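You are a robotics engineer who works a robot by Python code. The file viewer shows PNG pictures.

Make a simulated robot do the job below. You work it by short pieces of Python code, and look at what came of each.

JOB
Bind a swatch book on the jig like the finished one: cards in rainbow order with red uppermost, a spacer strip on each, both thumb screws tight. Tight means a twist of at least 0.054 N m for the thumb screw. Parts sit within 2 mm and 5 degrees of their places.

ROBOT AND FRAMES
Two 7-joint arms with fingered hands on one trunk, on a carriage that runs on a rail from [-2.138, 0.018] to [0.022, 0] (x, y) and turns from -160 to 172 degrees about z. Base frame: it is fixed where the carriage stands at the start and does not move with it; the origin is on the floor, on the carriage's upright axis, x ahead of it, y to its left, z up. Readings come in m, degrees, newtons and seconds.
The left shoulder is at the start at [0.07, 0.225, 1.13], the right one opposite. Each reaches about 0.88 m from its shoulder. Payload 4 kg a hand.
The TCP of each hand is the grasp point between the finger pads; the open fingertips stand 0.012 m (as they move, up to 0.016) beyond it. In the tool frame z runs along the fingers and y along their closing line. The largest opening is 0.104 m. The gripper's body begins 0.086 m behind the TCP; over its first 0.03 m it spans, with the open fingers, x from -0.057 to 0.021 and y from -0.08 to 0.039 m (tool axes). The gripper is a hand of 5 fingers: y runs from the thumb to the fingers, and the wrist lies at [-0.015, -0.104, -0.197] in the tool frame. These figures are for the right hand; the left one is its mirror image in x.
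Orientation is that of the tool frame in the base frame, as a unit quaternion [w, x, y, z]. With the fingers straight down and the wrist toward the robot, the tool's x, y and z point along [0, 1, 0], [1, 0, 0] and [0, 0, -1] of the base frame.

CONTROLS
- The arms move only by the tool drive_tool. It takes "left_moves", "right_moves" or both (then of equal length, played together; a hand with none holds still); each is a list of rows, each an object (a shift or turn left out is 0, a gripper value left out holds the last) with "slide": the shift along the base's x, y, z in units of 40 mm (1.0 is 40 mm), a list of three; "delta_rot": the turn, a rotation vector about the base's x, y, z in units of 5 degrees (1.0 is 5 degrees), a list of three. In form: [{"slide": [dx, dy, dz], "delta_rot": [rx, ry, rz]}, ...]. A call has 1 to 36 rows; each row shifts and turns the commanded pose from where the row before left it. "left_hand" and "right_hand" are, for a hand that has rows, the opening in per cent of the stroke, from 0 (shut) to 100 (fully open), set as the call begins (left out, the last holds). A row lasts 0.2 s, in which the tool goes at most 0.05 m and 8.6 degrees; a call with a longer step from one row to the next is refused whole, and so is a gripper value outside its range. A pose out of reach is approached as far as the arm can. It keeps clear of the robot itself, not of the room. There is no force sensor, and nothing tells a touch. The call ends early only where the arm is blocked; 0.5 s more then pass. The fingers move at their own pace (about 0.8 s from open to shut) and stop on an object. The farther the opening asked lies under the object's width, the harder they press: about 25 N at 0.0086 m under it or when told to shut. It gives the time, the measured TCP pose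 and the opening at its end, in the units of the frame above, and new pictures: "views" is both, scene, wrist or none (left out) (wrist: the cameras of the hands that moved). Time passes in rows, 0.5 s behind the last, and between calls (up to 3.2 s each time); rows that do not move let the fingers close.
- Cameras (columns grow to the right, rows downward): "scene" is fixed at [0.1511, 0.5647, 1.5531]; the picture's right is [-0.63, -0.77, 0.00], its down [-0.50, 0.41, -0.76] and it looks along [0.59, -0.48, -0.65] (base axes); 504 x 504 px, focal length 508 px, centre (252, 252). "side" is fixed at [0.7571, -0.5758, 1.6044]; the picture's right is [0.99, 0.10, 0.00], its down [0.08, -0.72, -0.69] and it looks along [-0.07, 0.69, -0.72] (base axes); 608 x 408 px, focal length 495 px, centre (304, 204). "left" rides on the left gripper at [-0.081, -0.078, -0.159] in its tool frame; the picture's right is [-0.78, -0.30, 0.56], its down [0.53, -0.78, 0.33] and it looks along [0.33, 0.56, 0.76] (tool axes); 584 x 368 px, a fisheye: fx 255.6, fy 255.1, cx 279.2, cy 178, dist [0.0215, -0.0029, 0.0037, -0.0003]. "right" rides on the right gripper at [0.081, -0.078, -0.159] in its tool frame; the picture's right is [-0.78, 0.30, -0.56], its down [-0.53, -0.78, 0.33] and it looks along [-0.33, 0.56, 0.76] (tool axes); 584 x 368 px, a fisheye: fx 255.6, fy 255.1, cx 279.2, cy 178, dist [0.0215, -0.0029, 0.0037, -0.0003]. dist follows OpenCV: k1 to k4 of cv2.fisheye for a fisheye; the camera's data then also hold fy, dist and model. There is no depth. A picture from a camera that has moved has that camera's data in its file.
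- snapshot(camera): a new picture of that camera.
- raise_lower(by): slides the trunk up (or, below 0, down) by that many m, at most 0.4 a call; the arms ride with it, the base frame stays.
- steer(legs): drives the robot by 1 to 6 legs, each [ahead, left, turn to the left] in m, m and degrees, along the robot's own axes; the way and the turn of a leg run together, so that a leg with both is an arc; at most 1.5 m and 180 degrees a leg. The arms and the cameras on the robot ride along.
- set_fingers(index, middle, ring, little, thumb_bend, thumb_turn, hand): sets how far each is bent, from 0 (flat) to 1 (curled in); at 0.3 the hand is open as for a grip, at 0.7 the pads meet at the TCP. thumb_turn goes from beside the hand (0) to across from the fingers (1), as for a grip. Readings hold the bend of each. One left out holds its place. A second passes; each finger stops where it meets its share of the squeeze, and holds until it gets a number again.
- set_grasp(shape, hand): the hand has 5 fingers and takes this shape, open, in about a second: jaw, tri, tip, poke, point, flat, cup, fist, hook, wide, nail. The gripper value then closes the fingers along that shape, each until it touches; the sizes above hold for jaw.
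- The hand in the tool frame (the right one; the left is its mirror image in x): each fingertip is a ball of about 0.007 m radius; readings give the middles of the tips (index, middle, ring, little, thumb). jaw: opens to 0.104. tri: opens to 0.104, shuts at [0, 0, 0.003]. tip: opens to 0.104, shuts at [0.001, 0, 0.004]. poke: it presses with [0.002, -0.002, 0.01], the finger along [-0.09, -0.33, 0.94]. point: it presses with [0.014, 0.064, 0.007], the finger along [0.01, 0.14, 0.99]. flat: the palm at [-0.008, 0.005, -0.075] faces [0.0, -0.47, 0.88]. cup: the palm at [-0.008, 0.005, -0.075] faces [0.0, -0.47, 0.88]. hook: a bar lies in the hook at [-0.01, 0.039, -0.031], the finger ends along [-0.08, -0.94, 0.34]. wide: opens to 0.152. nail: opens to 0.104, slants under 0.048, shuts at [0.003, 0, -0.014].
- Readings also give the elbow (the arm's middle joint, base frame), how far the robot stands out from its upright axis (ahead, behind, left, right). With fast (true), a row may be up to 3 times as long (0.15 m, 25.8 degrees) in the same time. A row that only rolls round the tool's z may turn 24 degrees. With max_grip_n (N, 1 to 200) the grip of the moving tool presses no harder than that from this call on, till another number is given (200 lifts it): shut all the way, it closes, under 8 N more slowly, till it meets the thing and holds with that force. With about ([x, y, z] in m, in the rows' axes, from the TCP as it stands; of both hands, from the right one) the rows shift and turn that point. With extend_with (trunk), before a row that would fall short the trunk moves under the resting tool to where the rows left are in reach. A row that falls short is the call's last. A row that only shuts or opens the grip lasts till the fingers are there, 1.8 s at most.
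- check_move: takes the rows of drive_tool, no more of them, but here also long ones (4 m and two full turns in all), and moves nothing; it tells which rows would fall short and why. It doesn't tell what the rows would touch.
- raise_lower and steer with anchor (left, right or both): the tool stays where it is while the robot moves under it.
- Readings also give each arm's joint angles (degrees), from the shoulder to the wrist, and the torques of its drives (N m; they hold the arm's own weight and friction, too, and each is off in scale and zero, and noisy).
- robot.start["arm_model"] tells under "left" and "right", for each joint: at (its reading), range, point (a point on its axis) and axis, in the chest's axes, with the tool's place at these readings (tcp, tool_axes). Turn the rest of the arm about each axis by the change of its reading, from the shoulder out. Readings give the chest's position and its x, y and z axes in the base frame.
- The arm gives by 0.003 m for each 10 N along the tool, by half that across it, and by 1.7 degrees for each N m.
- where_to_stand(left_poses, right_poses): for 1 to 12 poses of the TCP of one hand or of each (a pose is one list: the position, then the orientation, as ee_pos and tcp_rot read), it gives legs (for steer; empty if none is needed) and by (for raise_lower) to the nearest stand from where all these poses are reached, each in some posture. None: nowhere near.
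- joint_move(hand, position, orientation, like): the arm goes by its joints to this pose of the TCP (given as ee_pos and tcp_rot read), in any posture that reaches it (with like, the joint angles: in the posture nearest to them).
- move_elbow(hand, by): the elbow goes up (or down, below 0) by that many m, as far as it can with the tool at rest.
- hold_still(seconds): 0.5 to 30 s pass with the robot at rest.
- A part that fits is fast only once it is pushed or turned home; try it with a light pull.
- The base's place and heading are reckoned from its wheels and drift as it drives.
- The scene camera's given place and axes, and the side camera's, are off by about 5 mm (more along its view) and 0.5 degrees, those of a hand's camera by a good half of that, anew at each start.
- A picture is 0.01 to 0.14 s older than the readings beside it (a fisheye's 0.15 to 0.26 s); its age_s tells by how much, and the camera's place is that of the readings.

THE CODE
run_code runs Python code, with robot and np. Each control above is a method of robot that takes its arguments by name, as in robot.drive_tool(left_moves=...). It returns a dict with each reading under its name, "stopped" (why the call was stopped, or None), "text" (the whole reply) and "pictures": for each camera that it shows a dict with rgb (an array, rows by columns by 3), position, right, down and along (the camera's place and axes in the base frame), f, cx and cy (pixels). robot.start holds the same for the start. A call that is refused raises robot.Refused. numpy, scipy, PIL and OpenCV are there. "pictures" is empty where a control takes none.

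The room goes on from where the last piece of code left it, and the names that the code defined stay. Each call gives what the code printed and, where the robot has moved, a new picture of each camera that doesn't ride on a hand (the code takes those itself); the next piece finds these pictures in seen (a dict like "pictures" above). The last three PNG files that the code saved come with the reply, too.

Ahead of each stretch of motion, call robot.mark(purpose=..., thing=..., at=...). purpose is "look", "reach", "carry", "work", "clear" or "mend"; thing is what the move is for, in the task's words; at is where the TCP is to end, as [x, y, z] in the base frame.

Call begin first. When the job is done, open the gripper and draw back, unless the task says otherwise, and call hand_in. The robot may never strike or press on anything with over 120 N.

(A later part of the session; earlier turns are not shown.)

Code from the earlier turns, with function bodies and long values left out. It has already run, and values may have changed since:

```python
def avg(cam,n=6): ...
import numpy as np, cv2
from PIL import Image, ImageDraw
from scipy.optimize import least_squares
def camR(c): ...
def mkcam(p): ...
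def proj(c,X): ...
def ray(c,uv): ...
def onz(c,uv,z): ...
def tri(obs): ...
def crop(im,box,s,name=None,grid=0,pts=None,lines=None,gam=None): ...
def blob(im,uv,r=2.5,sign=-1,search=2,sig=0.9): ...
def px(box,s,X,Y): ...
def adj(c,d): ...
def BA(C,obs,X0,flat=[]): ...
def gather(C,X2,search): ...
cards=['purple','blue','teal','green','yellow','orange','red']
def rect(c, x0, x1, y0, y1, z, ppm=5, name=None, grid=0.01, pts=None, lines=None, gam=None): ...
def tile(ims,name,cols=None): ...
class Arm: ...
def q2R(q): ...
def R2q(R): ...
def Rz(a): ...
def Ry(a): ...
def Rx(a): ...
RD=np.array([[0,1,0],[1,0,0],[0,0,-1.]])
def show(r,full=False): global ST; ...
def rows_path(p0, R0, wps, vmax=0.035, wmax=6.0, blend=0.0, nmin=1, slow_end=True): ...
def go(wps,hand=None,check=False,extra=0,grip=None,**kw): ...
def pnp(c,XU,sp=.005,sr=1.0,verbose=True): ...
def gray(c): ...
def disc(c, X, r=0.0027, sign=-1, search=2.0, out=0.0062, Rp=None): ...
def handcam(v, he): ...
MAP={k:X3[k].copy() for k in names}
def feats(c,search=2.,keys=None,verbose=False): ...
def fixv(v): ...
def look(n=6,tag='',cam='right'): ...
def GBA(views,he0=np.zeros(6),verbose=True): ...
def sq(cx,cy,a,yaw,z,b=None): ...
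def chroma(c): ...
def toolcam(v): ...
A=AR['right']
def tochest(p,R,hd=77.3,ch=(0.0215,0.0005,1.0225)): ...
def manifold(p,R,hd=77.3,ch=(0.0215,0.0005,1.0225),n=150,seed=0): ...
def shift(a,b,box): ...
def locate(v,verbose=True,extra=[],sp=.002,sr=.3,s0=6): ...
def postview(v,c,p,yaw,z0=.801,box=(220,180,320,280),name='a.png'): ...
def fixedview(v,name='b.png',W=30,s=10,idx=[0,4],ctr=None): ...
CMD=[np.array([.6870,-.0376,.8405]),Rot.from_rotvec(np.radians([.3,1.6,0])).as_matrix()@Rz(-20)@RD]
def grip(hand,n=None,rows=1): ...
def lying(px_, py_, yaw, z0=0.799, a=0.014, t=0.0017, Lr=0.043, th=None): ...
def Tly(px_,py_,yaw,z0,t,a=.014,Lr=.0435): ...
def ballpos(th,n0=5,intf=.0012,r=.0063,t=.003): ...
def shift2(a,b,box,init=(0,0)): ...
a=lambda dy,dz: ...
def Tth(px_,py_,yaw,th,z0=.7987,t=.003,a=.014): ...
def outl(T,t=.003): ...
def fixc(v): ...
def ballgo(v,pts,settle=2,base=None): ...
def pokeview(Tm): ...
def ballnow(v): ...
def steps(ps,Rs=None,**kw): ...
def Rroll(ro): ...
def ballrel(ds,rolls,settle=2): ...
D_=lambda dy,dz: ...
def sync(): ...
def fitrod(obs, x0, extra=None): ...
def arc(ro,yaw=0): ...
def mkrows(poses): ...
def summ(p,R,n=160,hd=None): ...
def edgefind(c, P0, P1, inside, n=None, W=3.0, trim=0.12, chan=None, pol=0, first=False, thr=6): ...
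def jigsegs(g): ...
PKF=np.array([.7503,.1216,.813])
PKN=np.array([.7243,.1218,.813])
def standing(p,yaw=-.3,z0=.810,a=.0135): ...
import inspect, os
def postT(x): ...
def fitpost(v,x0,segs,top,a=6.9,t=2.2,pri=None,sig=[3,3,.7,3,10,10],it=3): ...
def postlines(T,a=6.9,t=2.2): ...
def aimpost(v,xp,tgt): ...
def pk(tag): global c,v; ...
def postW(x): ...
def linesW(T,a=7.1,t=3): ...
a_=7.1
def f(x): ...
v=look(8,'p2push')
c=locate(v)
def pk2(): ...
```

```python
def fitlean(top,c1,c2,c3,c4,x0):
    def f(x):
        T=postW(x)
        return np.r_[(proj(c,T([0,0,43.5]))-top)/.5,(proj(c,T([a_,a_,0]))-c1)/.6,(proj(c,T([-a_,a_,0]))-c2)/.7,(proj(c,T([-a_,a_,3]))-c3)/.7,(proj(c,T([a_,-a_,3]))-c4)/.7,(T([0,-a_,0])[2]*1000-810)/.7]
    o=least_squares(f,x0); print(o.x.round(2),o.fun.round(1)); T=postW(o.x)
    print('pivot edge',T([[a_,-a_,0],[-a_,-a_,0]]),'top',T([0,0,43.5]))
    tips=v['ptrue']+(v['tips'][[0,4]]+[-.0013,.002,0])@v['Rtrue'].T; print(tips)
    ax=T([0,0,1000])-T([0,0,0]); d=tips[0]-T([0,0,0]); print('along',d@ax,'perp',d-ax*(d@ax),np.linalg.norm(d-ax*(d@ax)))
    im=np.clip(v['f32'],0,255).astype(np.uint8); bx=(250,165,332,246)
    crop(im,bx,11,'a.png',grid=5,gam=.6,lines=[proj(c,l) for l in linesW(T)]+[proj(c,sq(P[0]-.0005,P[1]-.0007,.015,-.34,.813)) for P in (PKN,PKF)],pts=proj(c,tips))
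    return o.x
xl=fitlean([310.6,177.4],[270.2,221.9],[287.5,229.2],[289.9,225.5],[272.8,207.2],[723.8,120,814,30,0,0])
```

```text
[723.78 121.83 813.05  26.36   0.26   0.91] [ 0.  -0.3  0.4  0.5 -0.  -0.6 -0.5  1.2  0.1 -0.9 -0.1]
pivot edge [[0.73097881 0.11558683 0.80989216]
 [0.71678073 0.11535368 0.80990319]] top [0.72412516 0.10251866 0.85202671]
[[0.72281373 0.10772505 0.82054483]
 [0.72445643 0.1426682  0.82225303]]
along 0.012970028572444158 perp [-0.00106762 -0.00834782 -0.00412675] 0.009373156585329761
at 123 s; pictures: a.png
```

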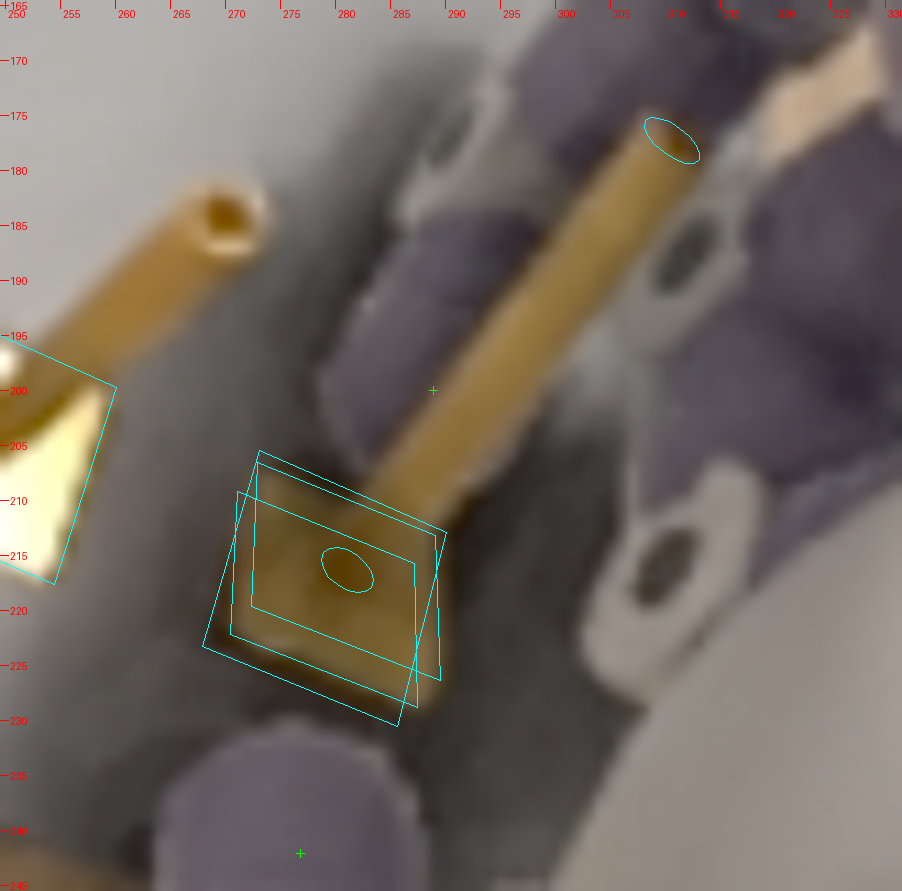

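```python
p=CMD[0].copy(); d=np.array([.0005,.003,.0006])
r=steps([p+d*s for s in (.2,.4,.6,.8,1,1,1,1)])
v=look(8,'p2push2'); c=locate(v)
pk2()
```

```text
t 125.0 stopped None tcp [0.7224, 0.1285, 0.81] rotv [  7.93  -5.92 -94.51] w 0.0205 nail
  q [-41.5, 124.0, 12.0, 86.9, -75.4, 93.1, -9.6] elbow [0.568, -0.0273, 1.1536] chest [0.0208, -0.0002, 1.0224] base [0.0236, 0.0014, 64.3]
  bend [0.72, 0.93, 0.95, 0.96, 0.5, 1.0] tips [[0.0026, 0.018, -0.0128], [-0.0089, -0.0036, -0.0474], [-0.0246, -0.0069, -0.0564], [-0.0359, -0.0072, -0.0629], [0.0022, -0.0181, -0.0146]]
  tq [12.02, 7.06, 6.8, -1.07, -0.54, 0.7, 0.04]
err [0.9 1.7 1.2]
pnp n 12 d mm [ 1.19  3.1  -1.7 ] deg [ 0.   -0.14 -0.03] rms 0.22
true tcp [0.7258 0.1305 0.8074] true-cmd [ 4.28  3.74 -1.46] [ 0.34 -0.13  0.02] read-cmd [2.69 0.6  0.4 ]
at 125 s; pictures: scene, side, a.png
```

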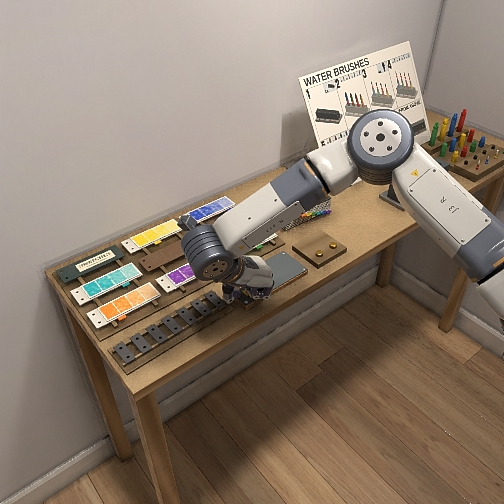

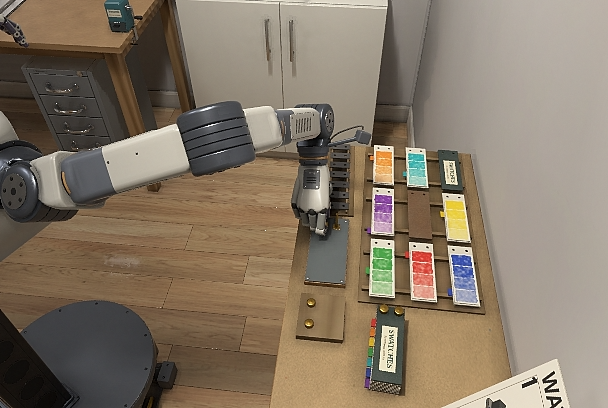

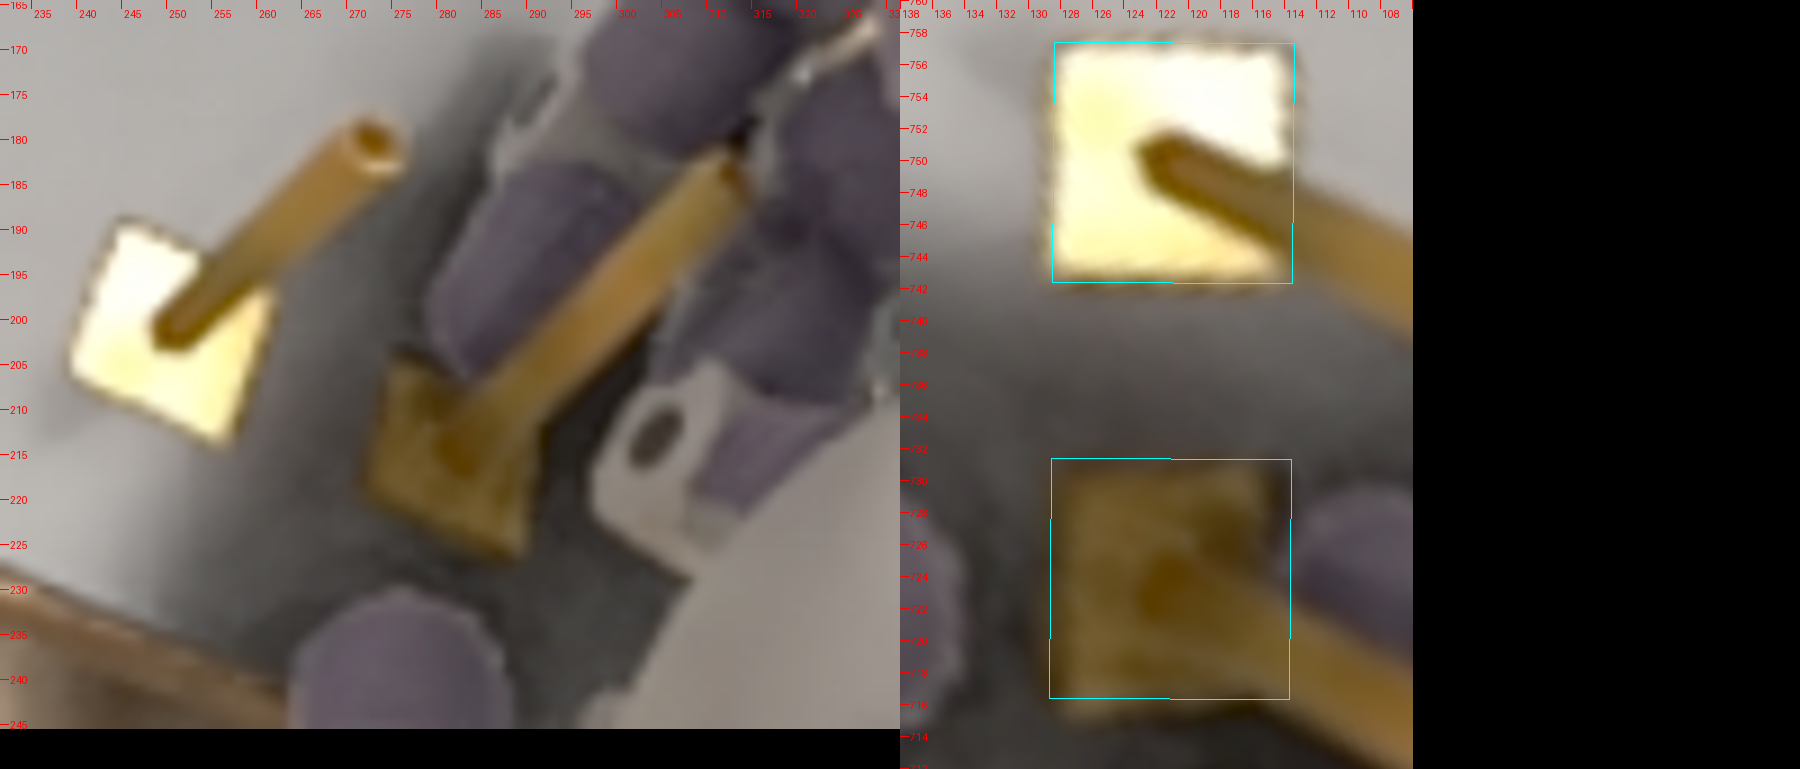

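```python
xl=fitlean([312.2,183.6],[271.2,219.8],[288.3,227],[290.5,225],[275,204.2],[723.8,121,812,15,0,0])
```

```text
[723.73 122.13 811.75  14.68   0.33   1.06] [ 0.  -0.2  0.3  1.1 -0.3 -0.2 -0.6  0.1  0.6 -1.  -0.1]
pivot edge [[0.73095023 0.11539369 0.80992302]
 [0.71675288 0.11512315 0.80996981]] top [0.72407538 0.1111026  0.8538251 ]
[[0.72351459 0.11024954 0.81959283]
 [0.72567911 0.14621779 0.82245814]]
along 0.010597793466647158 perp [-0.000297   -0.00919037 -0.002405  ] 0.009504479100335046
at 125 s; pictures: a.png
```

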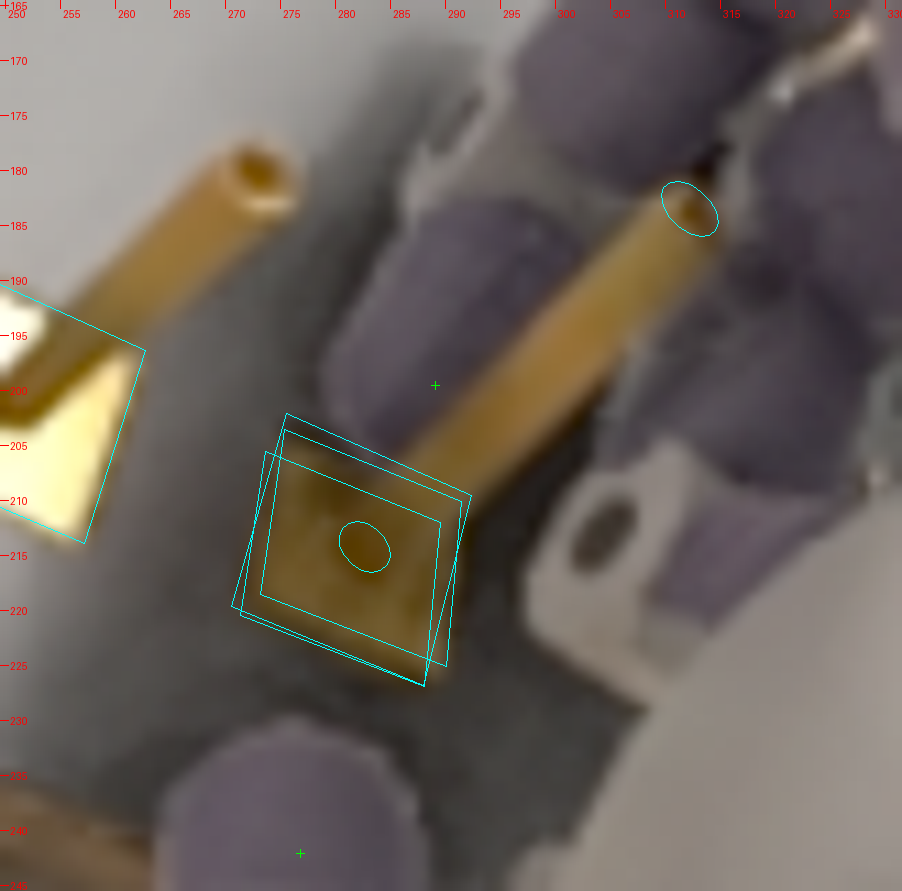

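```python
robot.mark(purpose='mend',thing='second binding post',at=[0.7245,0.118,0.807])
p=CMD[0].copy(); d=np.array([-.0013,-.012,-.0002])
r=steps([p+d*s for s in (.15,.4,.65,.8,.9,.96,1,1,1,1)])
v=look(8,'p2push3'); c=locate(v)
pk2()
```

```text
t 127.2 stopped None tcp [0.7212, 0.1151, 0.8099] rotv [  7.93  -5.92 -94.51] w 0.0205 nail
  q [-38.7, 122.3, 10.1, 89.0, -76.7, 93.3, -9.2] elbow [0.5683, -0.0397, 1.1537] chest [0.0208, -0.0002, 1.0224] base [0.0236, 0.0014, 64.3]
  bend [0.72, 0.93, 0.95, 0.96, 0.5, 1.0] tips [[0.0026, 0.018, -0.0128], [-0.0089, -0.0036, -0.0474], [-0.0246, -0.0069, -0.0564], [-0.0359, -0.0072, -0.0629], [0.0022, -0.0181, -0.0146]]
  tq [11.26, 7.54, 7.0, -1.03, -0.58, 0.69, -0.06]
err [1.  0.3 1.3]
pnp n 14 d mm [ 2.75  2.78 -2.91] deg [-0.01 -0.   -0.05] rms 0.31
true tcp [0.7241 0.1182 0.8071] true-cmd [ 3.84  3.41 -1.51] [ 0.23 -0.11  0.  ] read-cmd [1.14 0.6  1.39]
at 127 s; pictures: scene, side, a.png
```

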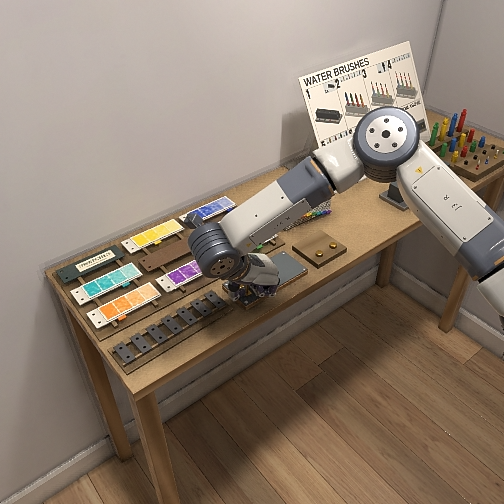

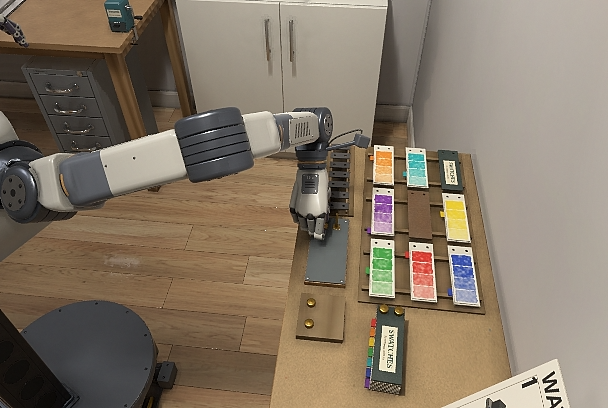

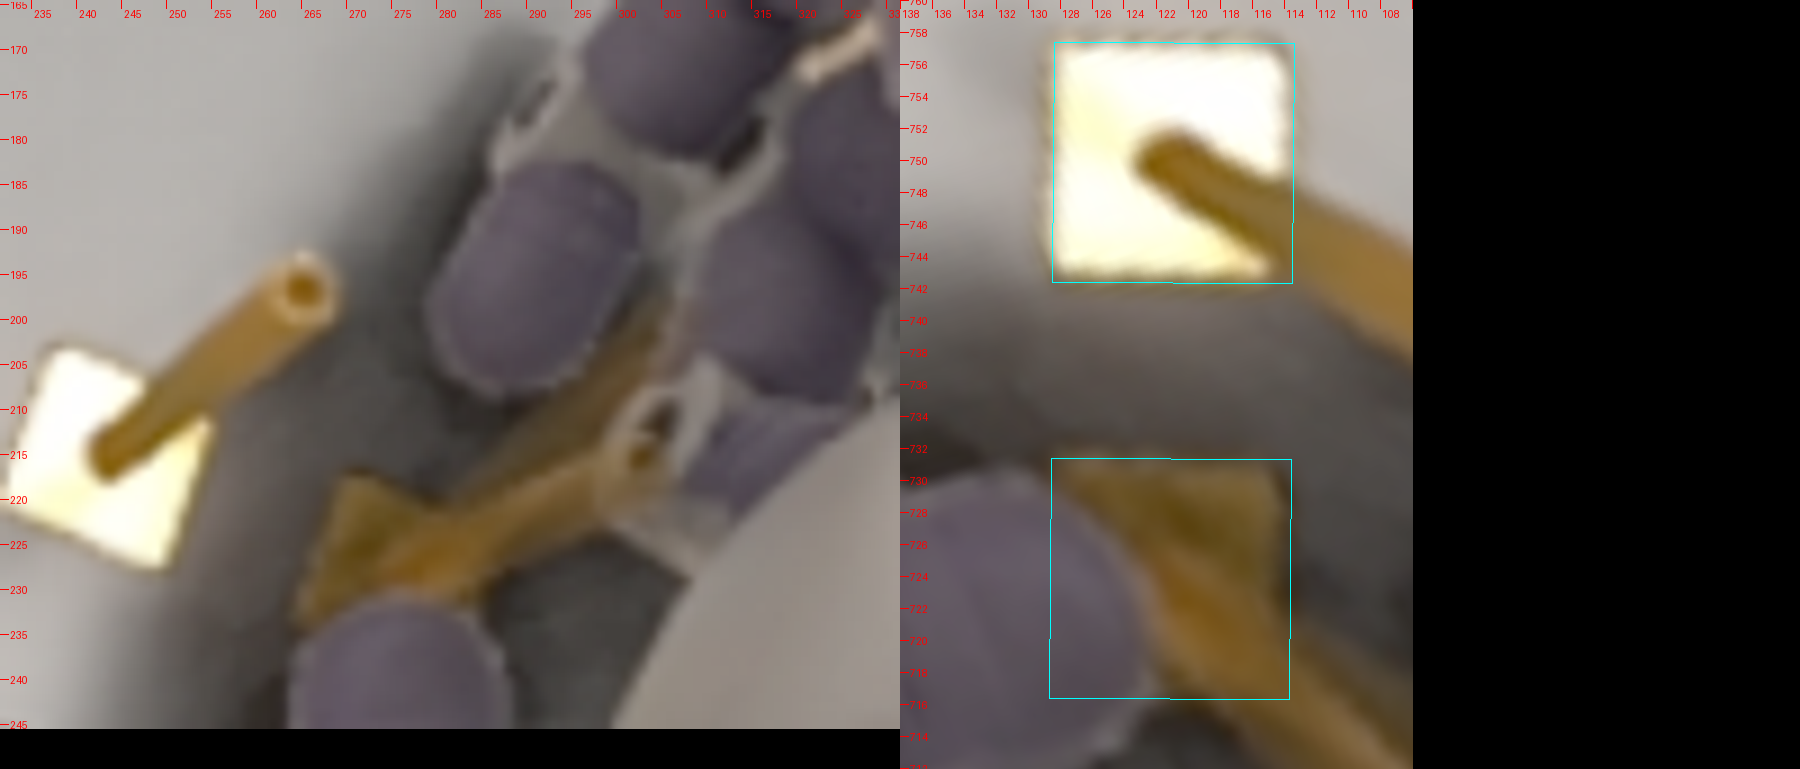

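```python
v=look(8,'p2push4'); c=locate(v)
pk2()
```

```text
pnp n 14 d mm [ 2.6   2.6  -2.89] deg [-0.   -0.   -0.05] rms 0.29
true tcp [0.7239 0.118  0.8071] true-cmd [ 3.7   3.25 -1.5 ] [ 0.23 -0.11  0.  ] read-cmd [1.14 0.6  1.39]
at 127 s; pictures: a.png
```

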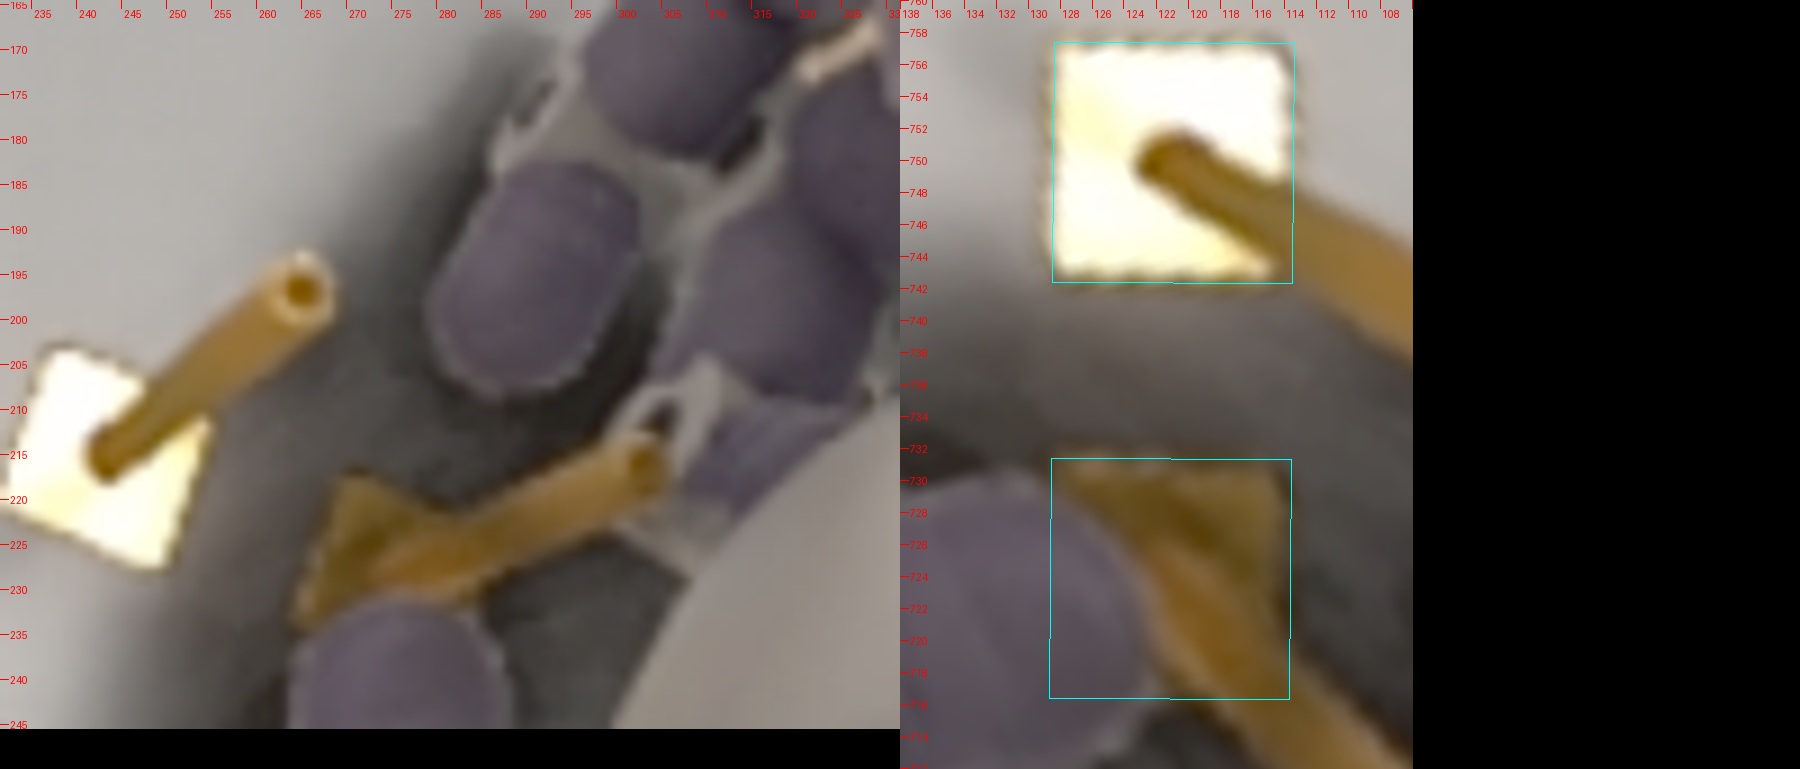

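```python
print(onz(c,[302.8,216.2],.8535),onz(c,[265,196.8],.8535),onz(c,[275.5,228.5],.813),onz(c,[243.5,215.3],.813))
print(v['Rtrue'].T@(np.array([.724,.1215,.8535])-v['ptrue']))
for k in MAP: print(k,MAP[k].round(4),end='; ')
print(A.rng, cards)
```

```text
[0.7239165  0.12298927 0.8535    ] [0.7499117  0.12116223 0.8535    ] [0.72396524 0.12124873 0.813     ] [0.74987455 0.12114562 0.813     ]
[ 0.00693149 -0.00484084 -0.0457076 ]
orange_a [0.8383 0.3902 0.8158]; orange_b [0.8644 0.3898 0.8158]; teal_a [0.9164 0.3892 0.8158]; teal_b [0.9424 0.3887 0.8159]; front_a [0.9948 0.388  0.8165]; front_b [1.0208 0.3877 0.8165]; purple_a [0.8363 0.2371 0.8158]; purple_b [0.8623 0.2366 0.8158]; back_a [0.9144 0.236  0.8166]; back_b [0.9404 0.2356 0.8165]; yellow_a [0.9924 0.2348 0.8158]; yellow_b [1.0184 0.2344 0.8158]; green_a [0.834  0.0837 0.8158]; green_b [0.86   0.0834 0.8158]; red_a [0.9122 0.0827 0.8158]; red_b [0.9382 0.0823 0.8159]; blue_a [0.9905 0.0814 0.8158]; blue_b [1.0165 0.0813 0.8158]; sp6_a [0.7313 0.3871 0.8149]; sp6_b [0.7573 0.3878 0.815 ]; sp5_a [0.732  0.353  0.8149]; sp5_b [0.7581 0.3537 0.815 ]; sp4_a [0.7329 0.3191 0.8149]; sp4_b [0.7589 0.3197 0.815 ]; sp3_a [0.7337 0.2851 0.8149]; sp3_b [0.7597 0.2857 0.8149]; sp2_a [0.7345 0.251  0.8149]; sp2_b [0.7606 0.2517 0.815 ]; sp1_a [0.7353 0.2169 0.8149]; sp1_b [0.7614 0.2176 0.815 ]; sp0_a [0.7362 0.1829 0.8149]; sp0_b [0.7623 0.1835 0.8149]; j1 [0.7693 0.1388 0.8132]; j2 [0.7028 0.1392 0.8132]; j3 [ 0.768  -0.0172  0.8132]; j4 [ 0.7026 -0.017   0.8132]; [[ -66.  170.]
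 [ -23.  147.]
 [-147.  147.]
 [   2.  144.]
 [-164.  164.]
 [-115.  115.]
 [-172.  172.]] ['purple', 'blue', 'teal', 'green', 'yellow', 'orange', 'red']
at 127 s; pictures: none, as the robot has not moved
```

```python
def hc(k): return (MAP[k+'_a']+MAP[k+'_b'])/2
GD=dict(back=.062,purple=.062,blue=.062,teal=.062,green=.05,yellow=.086,orange=.073,red=.062,front=.09)
PM=np.array([.737,.1215,0])
T_={k:hc(k)+[0,-d,.002] for k,d in GD.items()}
T_['sp0']=hc('sp0')+[0,0,.002]; T_['sp6']=hc('sp6')+[0,0,.002]
T_['jigc_lo']=PM+[0,-.062,.825];T_['jigc_hi']=PM+[0,-.062,.865];T_['jigy']=PM+[0,-.086,.85];T_['jigs_lo']=PM+[0,0,.825];T_['jigs_hi']=PM+[0,0,.865]
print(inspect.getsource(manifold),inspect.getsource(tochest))
import time; t0=time.time()
for k,p_ in T_.items():
    s=k.ljust(8)
    for hd in (64.3,72,78,85):
        M=[m for m in manifold(p_,RD,hd,(.021,0,1.0224),n=40) if m[2][5]>0 and m[2][0]<20]
        if M:
            m=max(M,key=lambda m:m[1]); s+=' | %2d %s'%(m[1],' '.join('%4d'%x for x in m[2]))
        else: s+=' | '+'-'*37
    print(s)
print(time.time()-t0)
```

```text
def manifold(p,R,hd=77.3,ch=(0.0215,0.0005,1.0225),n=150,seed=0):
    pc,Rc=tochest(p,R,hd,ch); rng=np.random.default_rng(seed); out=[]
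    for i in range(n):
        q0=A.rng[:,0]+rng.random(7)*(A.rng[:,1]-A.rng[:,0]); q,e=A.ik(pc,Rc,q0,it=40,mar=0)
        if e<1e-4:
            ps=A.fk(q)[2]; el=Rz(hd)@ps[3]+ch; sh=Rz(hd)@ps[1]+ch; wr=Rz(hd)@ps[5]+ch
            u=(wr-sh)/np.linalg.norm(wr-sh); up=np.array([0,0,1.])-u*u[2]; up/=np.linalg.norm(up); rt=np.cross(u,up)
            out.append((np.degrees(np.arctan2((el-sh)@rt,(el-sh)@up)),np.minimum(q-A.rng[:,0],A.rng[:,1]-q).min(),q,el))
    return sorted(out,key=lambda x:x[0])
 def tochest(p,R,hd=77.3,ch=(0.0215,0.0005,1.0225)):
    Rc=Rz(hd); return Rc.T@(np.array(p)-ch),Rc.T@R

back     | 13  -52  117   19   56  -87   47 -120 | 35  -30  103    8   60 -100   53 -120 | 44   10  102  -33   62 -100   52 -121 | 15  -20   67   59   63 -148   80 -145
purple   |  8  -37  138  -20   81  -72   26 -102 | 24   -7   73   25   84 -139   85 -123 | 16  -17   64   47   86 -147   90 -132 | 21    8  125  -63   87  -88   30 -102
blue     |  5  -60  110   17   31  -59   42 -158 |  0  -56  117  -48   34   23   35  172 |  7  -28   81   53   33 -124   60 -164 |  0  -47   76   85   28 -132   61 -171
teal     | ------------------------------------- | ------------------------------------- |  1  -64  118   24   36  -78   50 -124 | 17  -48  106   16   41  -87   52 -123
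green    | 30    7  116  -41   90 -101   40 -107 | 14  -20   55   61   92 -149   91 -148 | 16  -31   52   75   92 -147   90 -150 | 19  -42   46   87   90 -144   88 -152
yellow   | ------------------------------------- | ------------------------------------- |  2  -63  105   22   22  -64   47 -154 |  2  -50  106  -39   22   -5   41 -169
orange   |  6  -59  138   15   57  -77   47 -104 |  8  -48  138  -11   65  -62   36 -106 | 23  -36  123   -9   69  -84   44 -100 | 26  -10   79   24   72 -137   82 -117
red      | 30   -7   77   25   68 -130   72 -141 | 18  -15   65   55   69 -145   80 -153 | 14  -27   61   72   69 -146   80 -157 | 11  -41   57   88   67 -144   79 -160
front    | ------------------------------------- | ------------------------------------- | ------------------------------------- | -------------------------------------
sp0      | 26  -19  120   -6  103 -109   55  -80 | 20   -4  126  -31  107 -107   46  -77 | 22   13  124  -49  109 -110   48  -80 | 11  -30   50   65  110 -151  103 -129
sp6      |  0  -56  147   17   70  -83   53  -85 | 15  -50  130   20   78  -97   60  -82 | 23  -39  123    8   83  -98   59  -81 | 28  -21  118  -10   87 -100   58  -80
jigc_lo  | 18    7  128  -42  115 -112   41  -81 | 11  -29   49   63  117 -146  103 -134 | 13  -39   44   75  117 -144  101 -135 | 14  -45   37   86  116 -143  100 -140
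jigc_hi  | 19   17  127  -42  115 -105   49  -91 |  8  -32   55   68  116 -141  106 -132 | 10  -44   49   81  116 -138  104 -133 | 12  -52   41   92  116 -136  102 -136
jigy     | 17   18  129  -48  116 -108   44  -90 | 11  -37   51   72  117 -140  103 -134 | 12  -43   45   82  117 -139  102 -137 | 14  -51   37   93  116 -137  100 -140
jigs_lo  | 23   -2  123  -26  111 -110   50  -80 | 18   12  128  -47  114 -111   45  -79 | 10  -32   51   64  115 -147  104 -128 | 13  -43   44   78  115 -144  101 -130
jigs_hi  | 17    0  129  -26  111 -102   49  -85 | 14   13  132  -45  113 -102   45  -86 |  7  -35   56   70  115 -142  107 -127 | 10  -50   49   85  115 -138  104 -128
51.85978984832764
at 127 s; pictures: none, as the robot has not moved
```

```python
robot.mark(purpose='clear',thing='second binding post',at=[0.722,0.12,0.875])
p=CMD[0].copy()
r=go([(p+[-.0005,.0045,.005],None),(p+[-.001,.005,.068],None)],vmax=.02,blend=.004)
r=robot.set_grasp(shape='tri',hand='right'); show(r)
v=look(8,'posts'); c=locate(v)
im=np.clip(v['f32'],0,255).astype(np.uint8)
Image.fromarray(im).resize((1168,736),Image.BICUBIC).save('b.png')
u=proj(c,[.737,.1215,.83]); bx=(u[0]-40,u[1]-30,u[0]+40,u[1]+30)
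L=standing([.7499,.1211])+standing([.7239,.1212])
tile([crop(im,bx,12,grid=5,gam=.7),crop(im,bx,12,grid=5,gam=.7,lines=[proj(c,l) for l in L])],'a.png')
```

```text
t 129.1 stopped None tcp [0.7218, 0.1219, 0.8752] rotv [  8.02  -5.83 -94.51] w 0.0205 nail
  q [-31.0, 124.6, 9.6, 87.5, -74.3, 100.4, -12.8] elbow [0.557, -0.0486, 1.1778] chest [0.0208, -0.0003, 1.0224] base [0.0236, 0.0014, 64.3]
  bend [0.72, 0.93, 0.95, 0.96, 0.5, 1.0] tips [[0.0026, 0.018, -0.0128], [-0.0089, -0.0036, -0.0474], [-0.0246, -0.0069, -0.0564], [-0.0359, -0.0072, -0.0629], [0.0022, -0.0181, -0.0146]]
  tq [10.1, 9.04, 7.68, -1.73, -0.4, 0.71, -0.09]
  rows 6 err mm [ 2.6  2.1 -1.4] deg [ 0.26  0.11 -0.04]
t 130.0 stopped None tcp [0.7218, 0.122, 0.8752] rotv [  7.93  -5.92 -94.51] w 0.095 tri
  q [-31.1, 124.7, 9.6, 87.5, -74.3, 100.4, -12.8] elbow [0.557, -0.0486, 1.1778] chest [0.0208, -0.0002, 1.0224] base [0.0236, 0.0014, 64.3]
  bend [0.33, 0.35, 0.95, 0.96, 0.34, 0.97] tips [[0.008, 0.0532, 0.0046], [-0.0084, 0.0532, 0.0044], [-0.0246, -0.0069, -0.0564], [-0.0359, -0.0072, -0.0629], [0.0012, -0.0575, 0.0028]]
  tq [10.33, 8.8, 7.5, -1.53, -0.47, 0.66, 0.0]
pnp n 16 d mm [ 0.59  1.65 -1.31] deg [-0.01 -0.16 -0.01] rms 0.36
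true tcp [0.7244 0.1238 0.8747] true-cmd [ 5.2   3.96 -1.91] [ 0.37 -0.13  0.04] read-cmd [ 4.15  2.33 -0.44]
at 131 s; pictures: scene, side, b.png, a.png
```

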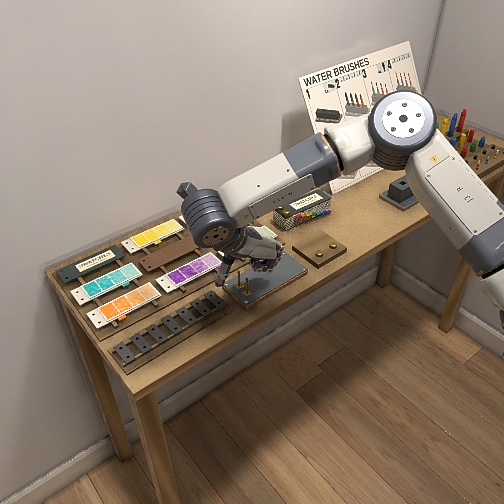

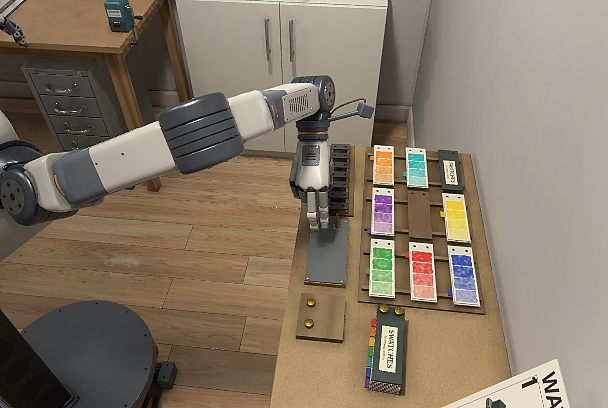

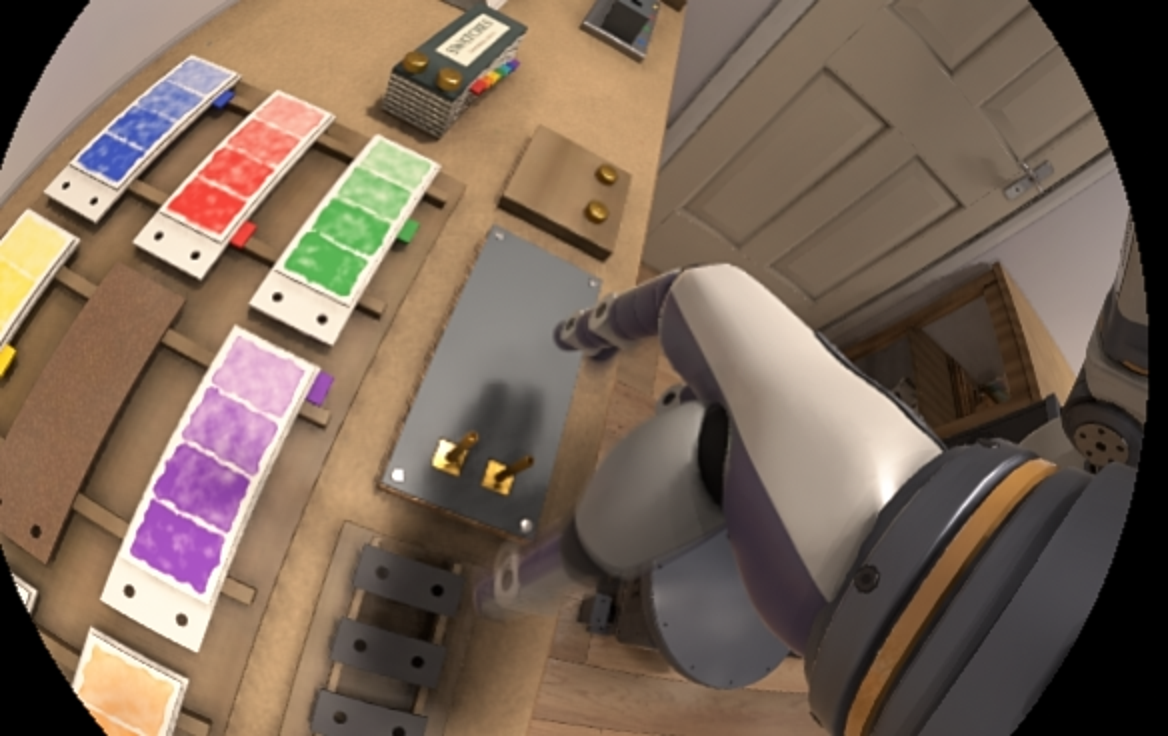

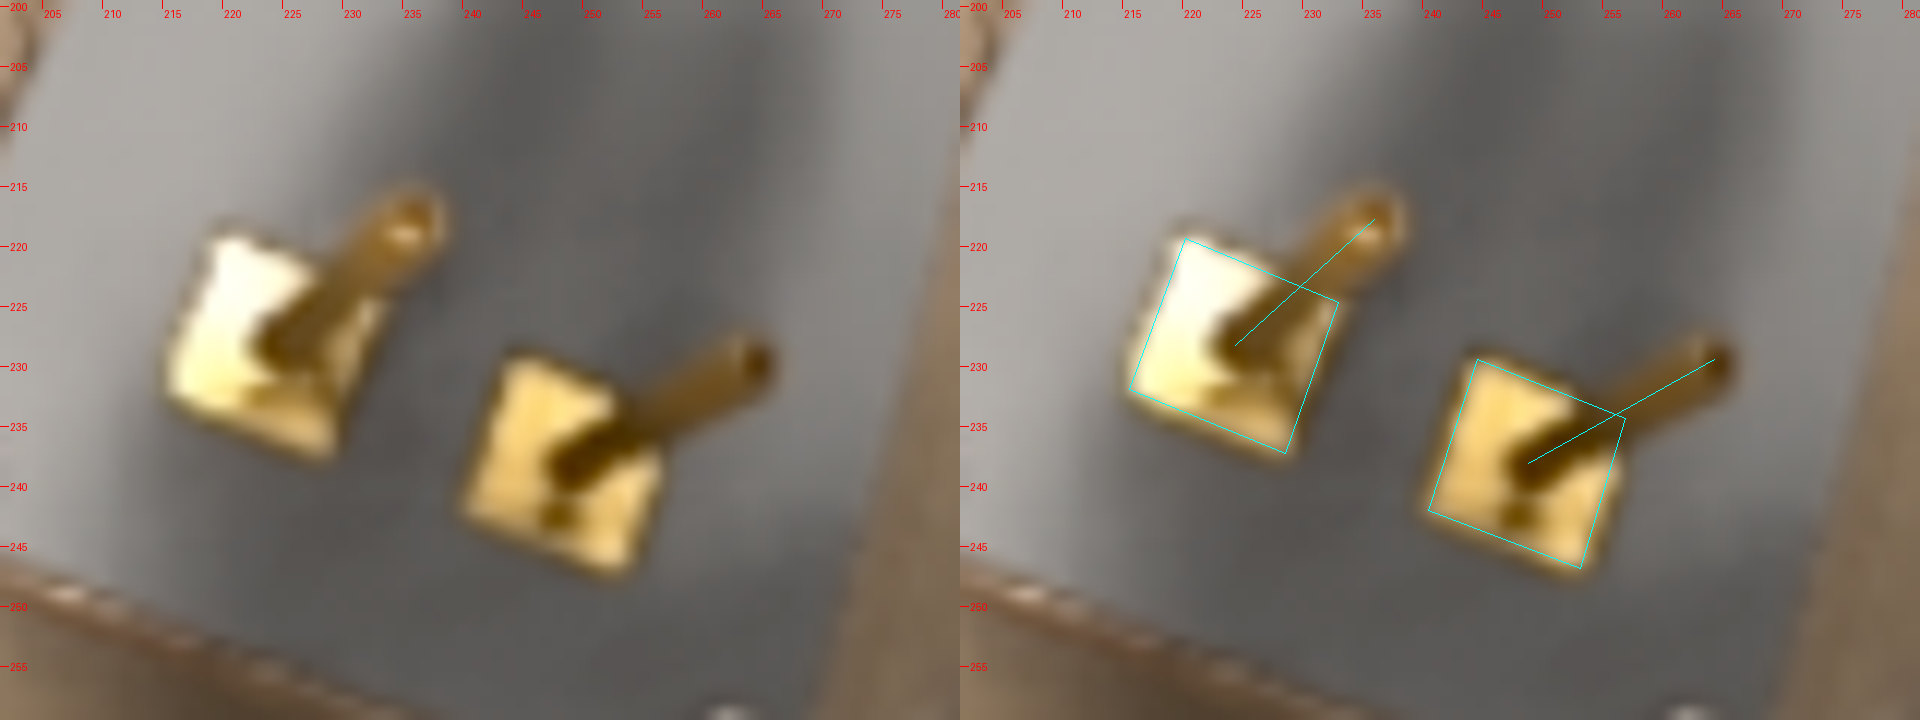

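```python
POSTS=np.array([[.7239,.1212,.8535],[.7499,.1211,.8535]])
def cardpose(k,d):
    a,b=MAP[k+'_a'],MAP[k+'_b']; yaw=np.degrees(np.arctan2(b[1]-a[1],b[0]-a[0]))
    if k[:2]!='sp': yaw=-.9
    else: yaw=1.4
    return (a+b)/2+Rz(yaw)@[0,-d,0],Rz(yaw)@RD
pg,Rg=cardpose('back',.062); print(pg)
robot.mark(purpose='reach',thing='back cover',at=[float(pg[0]),float(pg[1]),0.822])
wps=[(np.array([.88,.165,.88]),Rz(-10)@RD),(np.r_[pg[:2]+[-.001,-.002],.85],Rg)]
r=go(wps,check=True,vmax=.035,wmax=7,blend=.04)
r=go(wps,hand=58,grip=12,vmax=.035,wmax=7,blend=.04,extra=2)
v=look(6,'back_hover'); c=locate(v)
im=np.clip(v['f32'],0,255).astype(np.uint8)
Image.fromarray(im).resize((1168,736),Image.BICUBIC).save('b.png')
```

```text
[0.92646279 0.17380486 0.81651376]
16 every row is in reach
right fingertips at the last pose, as now bent (base frame): [[0.98, 0.179, 0.847], [0.985, 0.162, 0.847], [0.919, 0.148, 0.907], [0.917, 0.137, 0.913], [0.866, 0.174, 0.85]]
t 134.4 stopped None tcp [0.9281, 0.1724, 0.8511] rotv [ 0.   -0.32 -1.13] w 0.0612 tri
  q [-48.9, 118.3, 19.5, 56.2, -87.9, 51.1, -121.1] elbow [0.5788, -0.0399, 1.1185] chest [0.022, -0.0005, 1.0227] base [0.0236, 0.0014, 64.3]
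  bend [0.46, 0.47, 0.95, 0.96, 0.47, 1.0] tips [[0.0088, 0.0385, 0.0044], [-0.009, 0.037, 0.0037], [-0.0252, -0.0078, -0.0555], [-0.0359, -0.0072, -0.0629], [0.0002, -0.0378, 0.0033]]
  tq [12.74, 8.28, 6.65, -2.36, -0.74, -0.2, -0.04]
  rows 18 err mm [2.6 0.6 1.1] deg [-0.   -0.32 -0.23]
pnp n 12 d mm [ 0.71  3.09 -1.06] deg [ 0.11  0.27 -0.19] rms 0.11
true tcp [0.9278 0.1748 0.8499] true-cmd [ 2.36  3.   -0.1 ] [ 0.18  0.14 -0.36] read-cmd [ 2.68 -0.14  1.47]
at 134 s; pictures: scene, side, b.png
```

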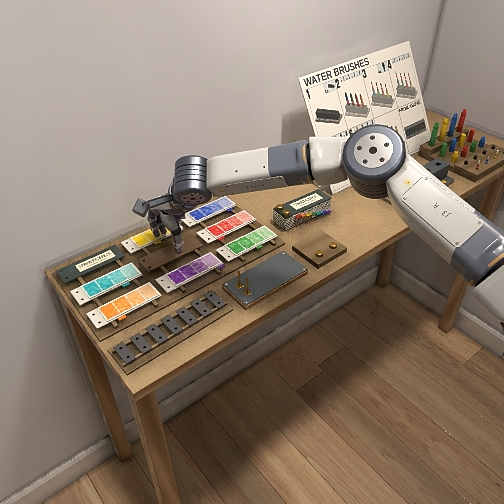

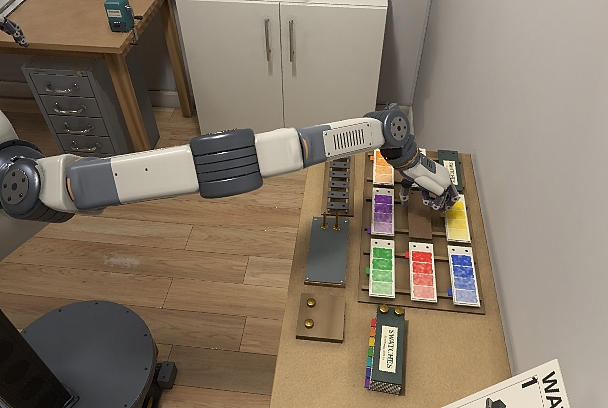

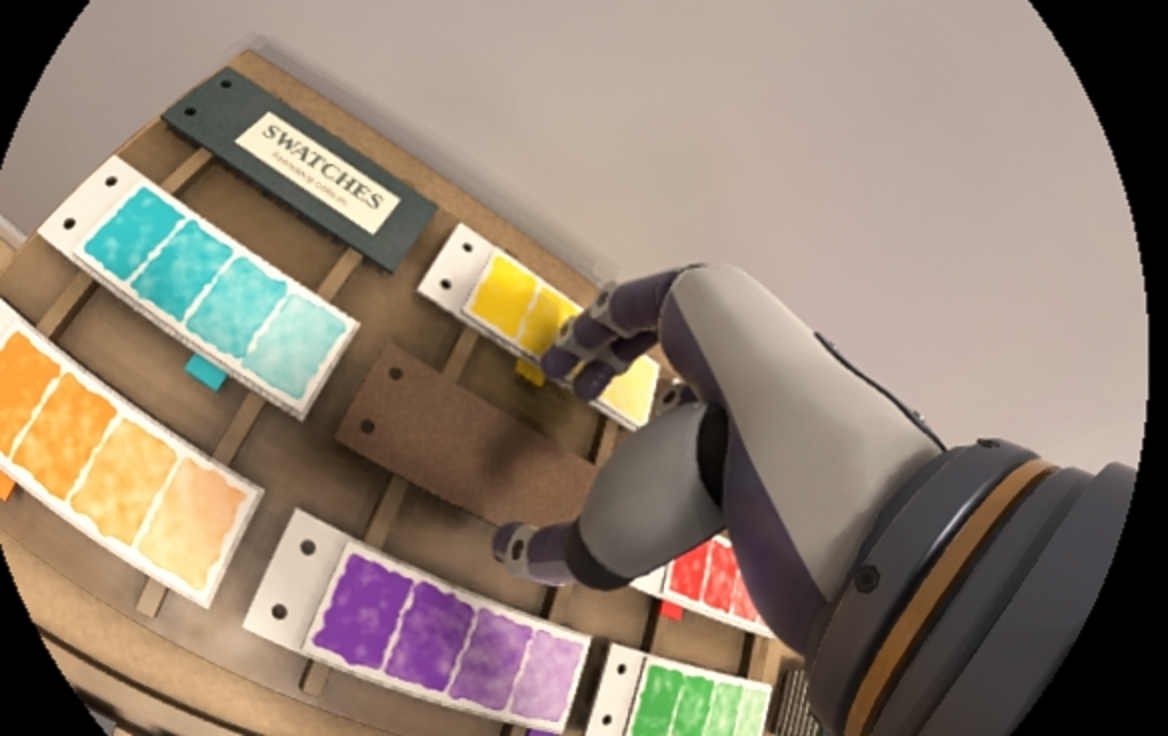

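```python
TOFF=np.array([-.0013,.002,0])
def corr(v,pw,Rw):
    # command that should bring the true TCP to pw, Rw, from the error seen in view v
    dR=v['Rtrue']@CMD[1].T
    return np.array(pw)-(v['ptrue']-CMD[0]),dR.T@Rw
pw=np.r_[pg[:2],.8193]-Rg@(TOFF*[0,1,0])
pn,Rn=corr(v,pw,Rg)
r=go([(pn+[0,0,.014],Rn),(pn,Rn)],hand=54,vmax=.012,blend=.006,extra=2)
v=look(6,'back_down'); c=locate(v)
def hview(name='a.png',bx=(140,140,340,300),s=6,lines=None,gam=.75):
    im=np.clip(v['f32'],0,255).astype(np.uint8)
    tw=v['ptrue']+(v['tips'][[0,1,4]]+TOFF)@v['Rtrue'].T
    crop(im,bx,s,name,grid=10,gam=gam,pts=proj(c,tw),lines=lines); print('tips',tw.round(4).tolist())
hview()
```

```text
t 135.9 stopped None tcp [0.923, 0.1716, 0.8197] rotv [ 0.   -0.32 -0.81] w 0.0558 tri
  q [-50.8, 117.5, 18.1, 58.7, -89.6, 47.6, -117.6] elbow [0.5855, -0.0402, 1.1097] chest [0.0219, -0.0005, 1.0227] base [0.0236, 0.0014, 64.3]
  bend [0.48, 0.48, 0.95, 0.96, 0.49, 1.0] tips [[0.009, 0.0347, 0.0044], [-0.0096, 0.0347, 0.0045], [-0.0252, -0.0078, -0.0555], [-0.0359, -0.0072, -0.0629], [0.0004, -0.0356, 0.0035]]
  tq [12.74, 7.49, 7.12, -3.11, -0.69, -0.11, 0.01]
  rows 7 err mm [0.9 0.8 0.3] deg [ 0.18 -0.19 -0.27]
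pnp n 12 d mm [-0.03  1.17 -1.8 ] deg [ 0.03 -0.06 -0.04] rms 0.13
true tcp [0.9234 0.1729 0.8184] true-cmd [ 1.26  2.11 -1.02] [ 0.39 -0.06 -0.07] read-cmd [1.19 0.9  0.74]
tips [[0.9602, 0.1803, 0.8141], [0.96, 0.1617, 0.814], [0.8898, 0.1724, 0.8148]]
at 136 s; pictures: scene, side, a.png
```

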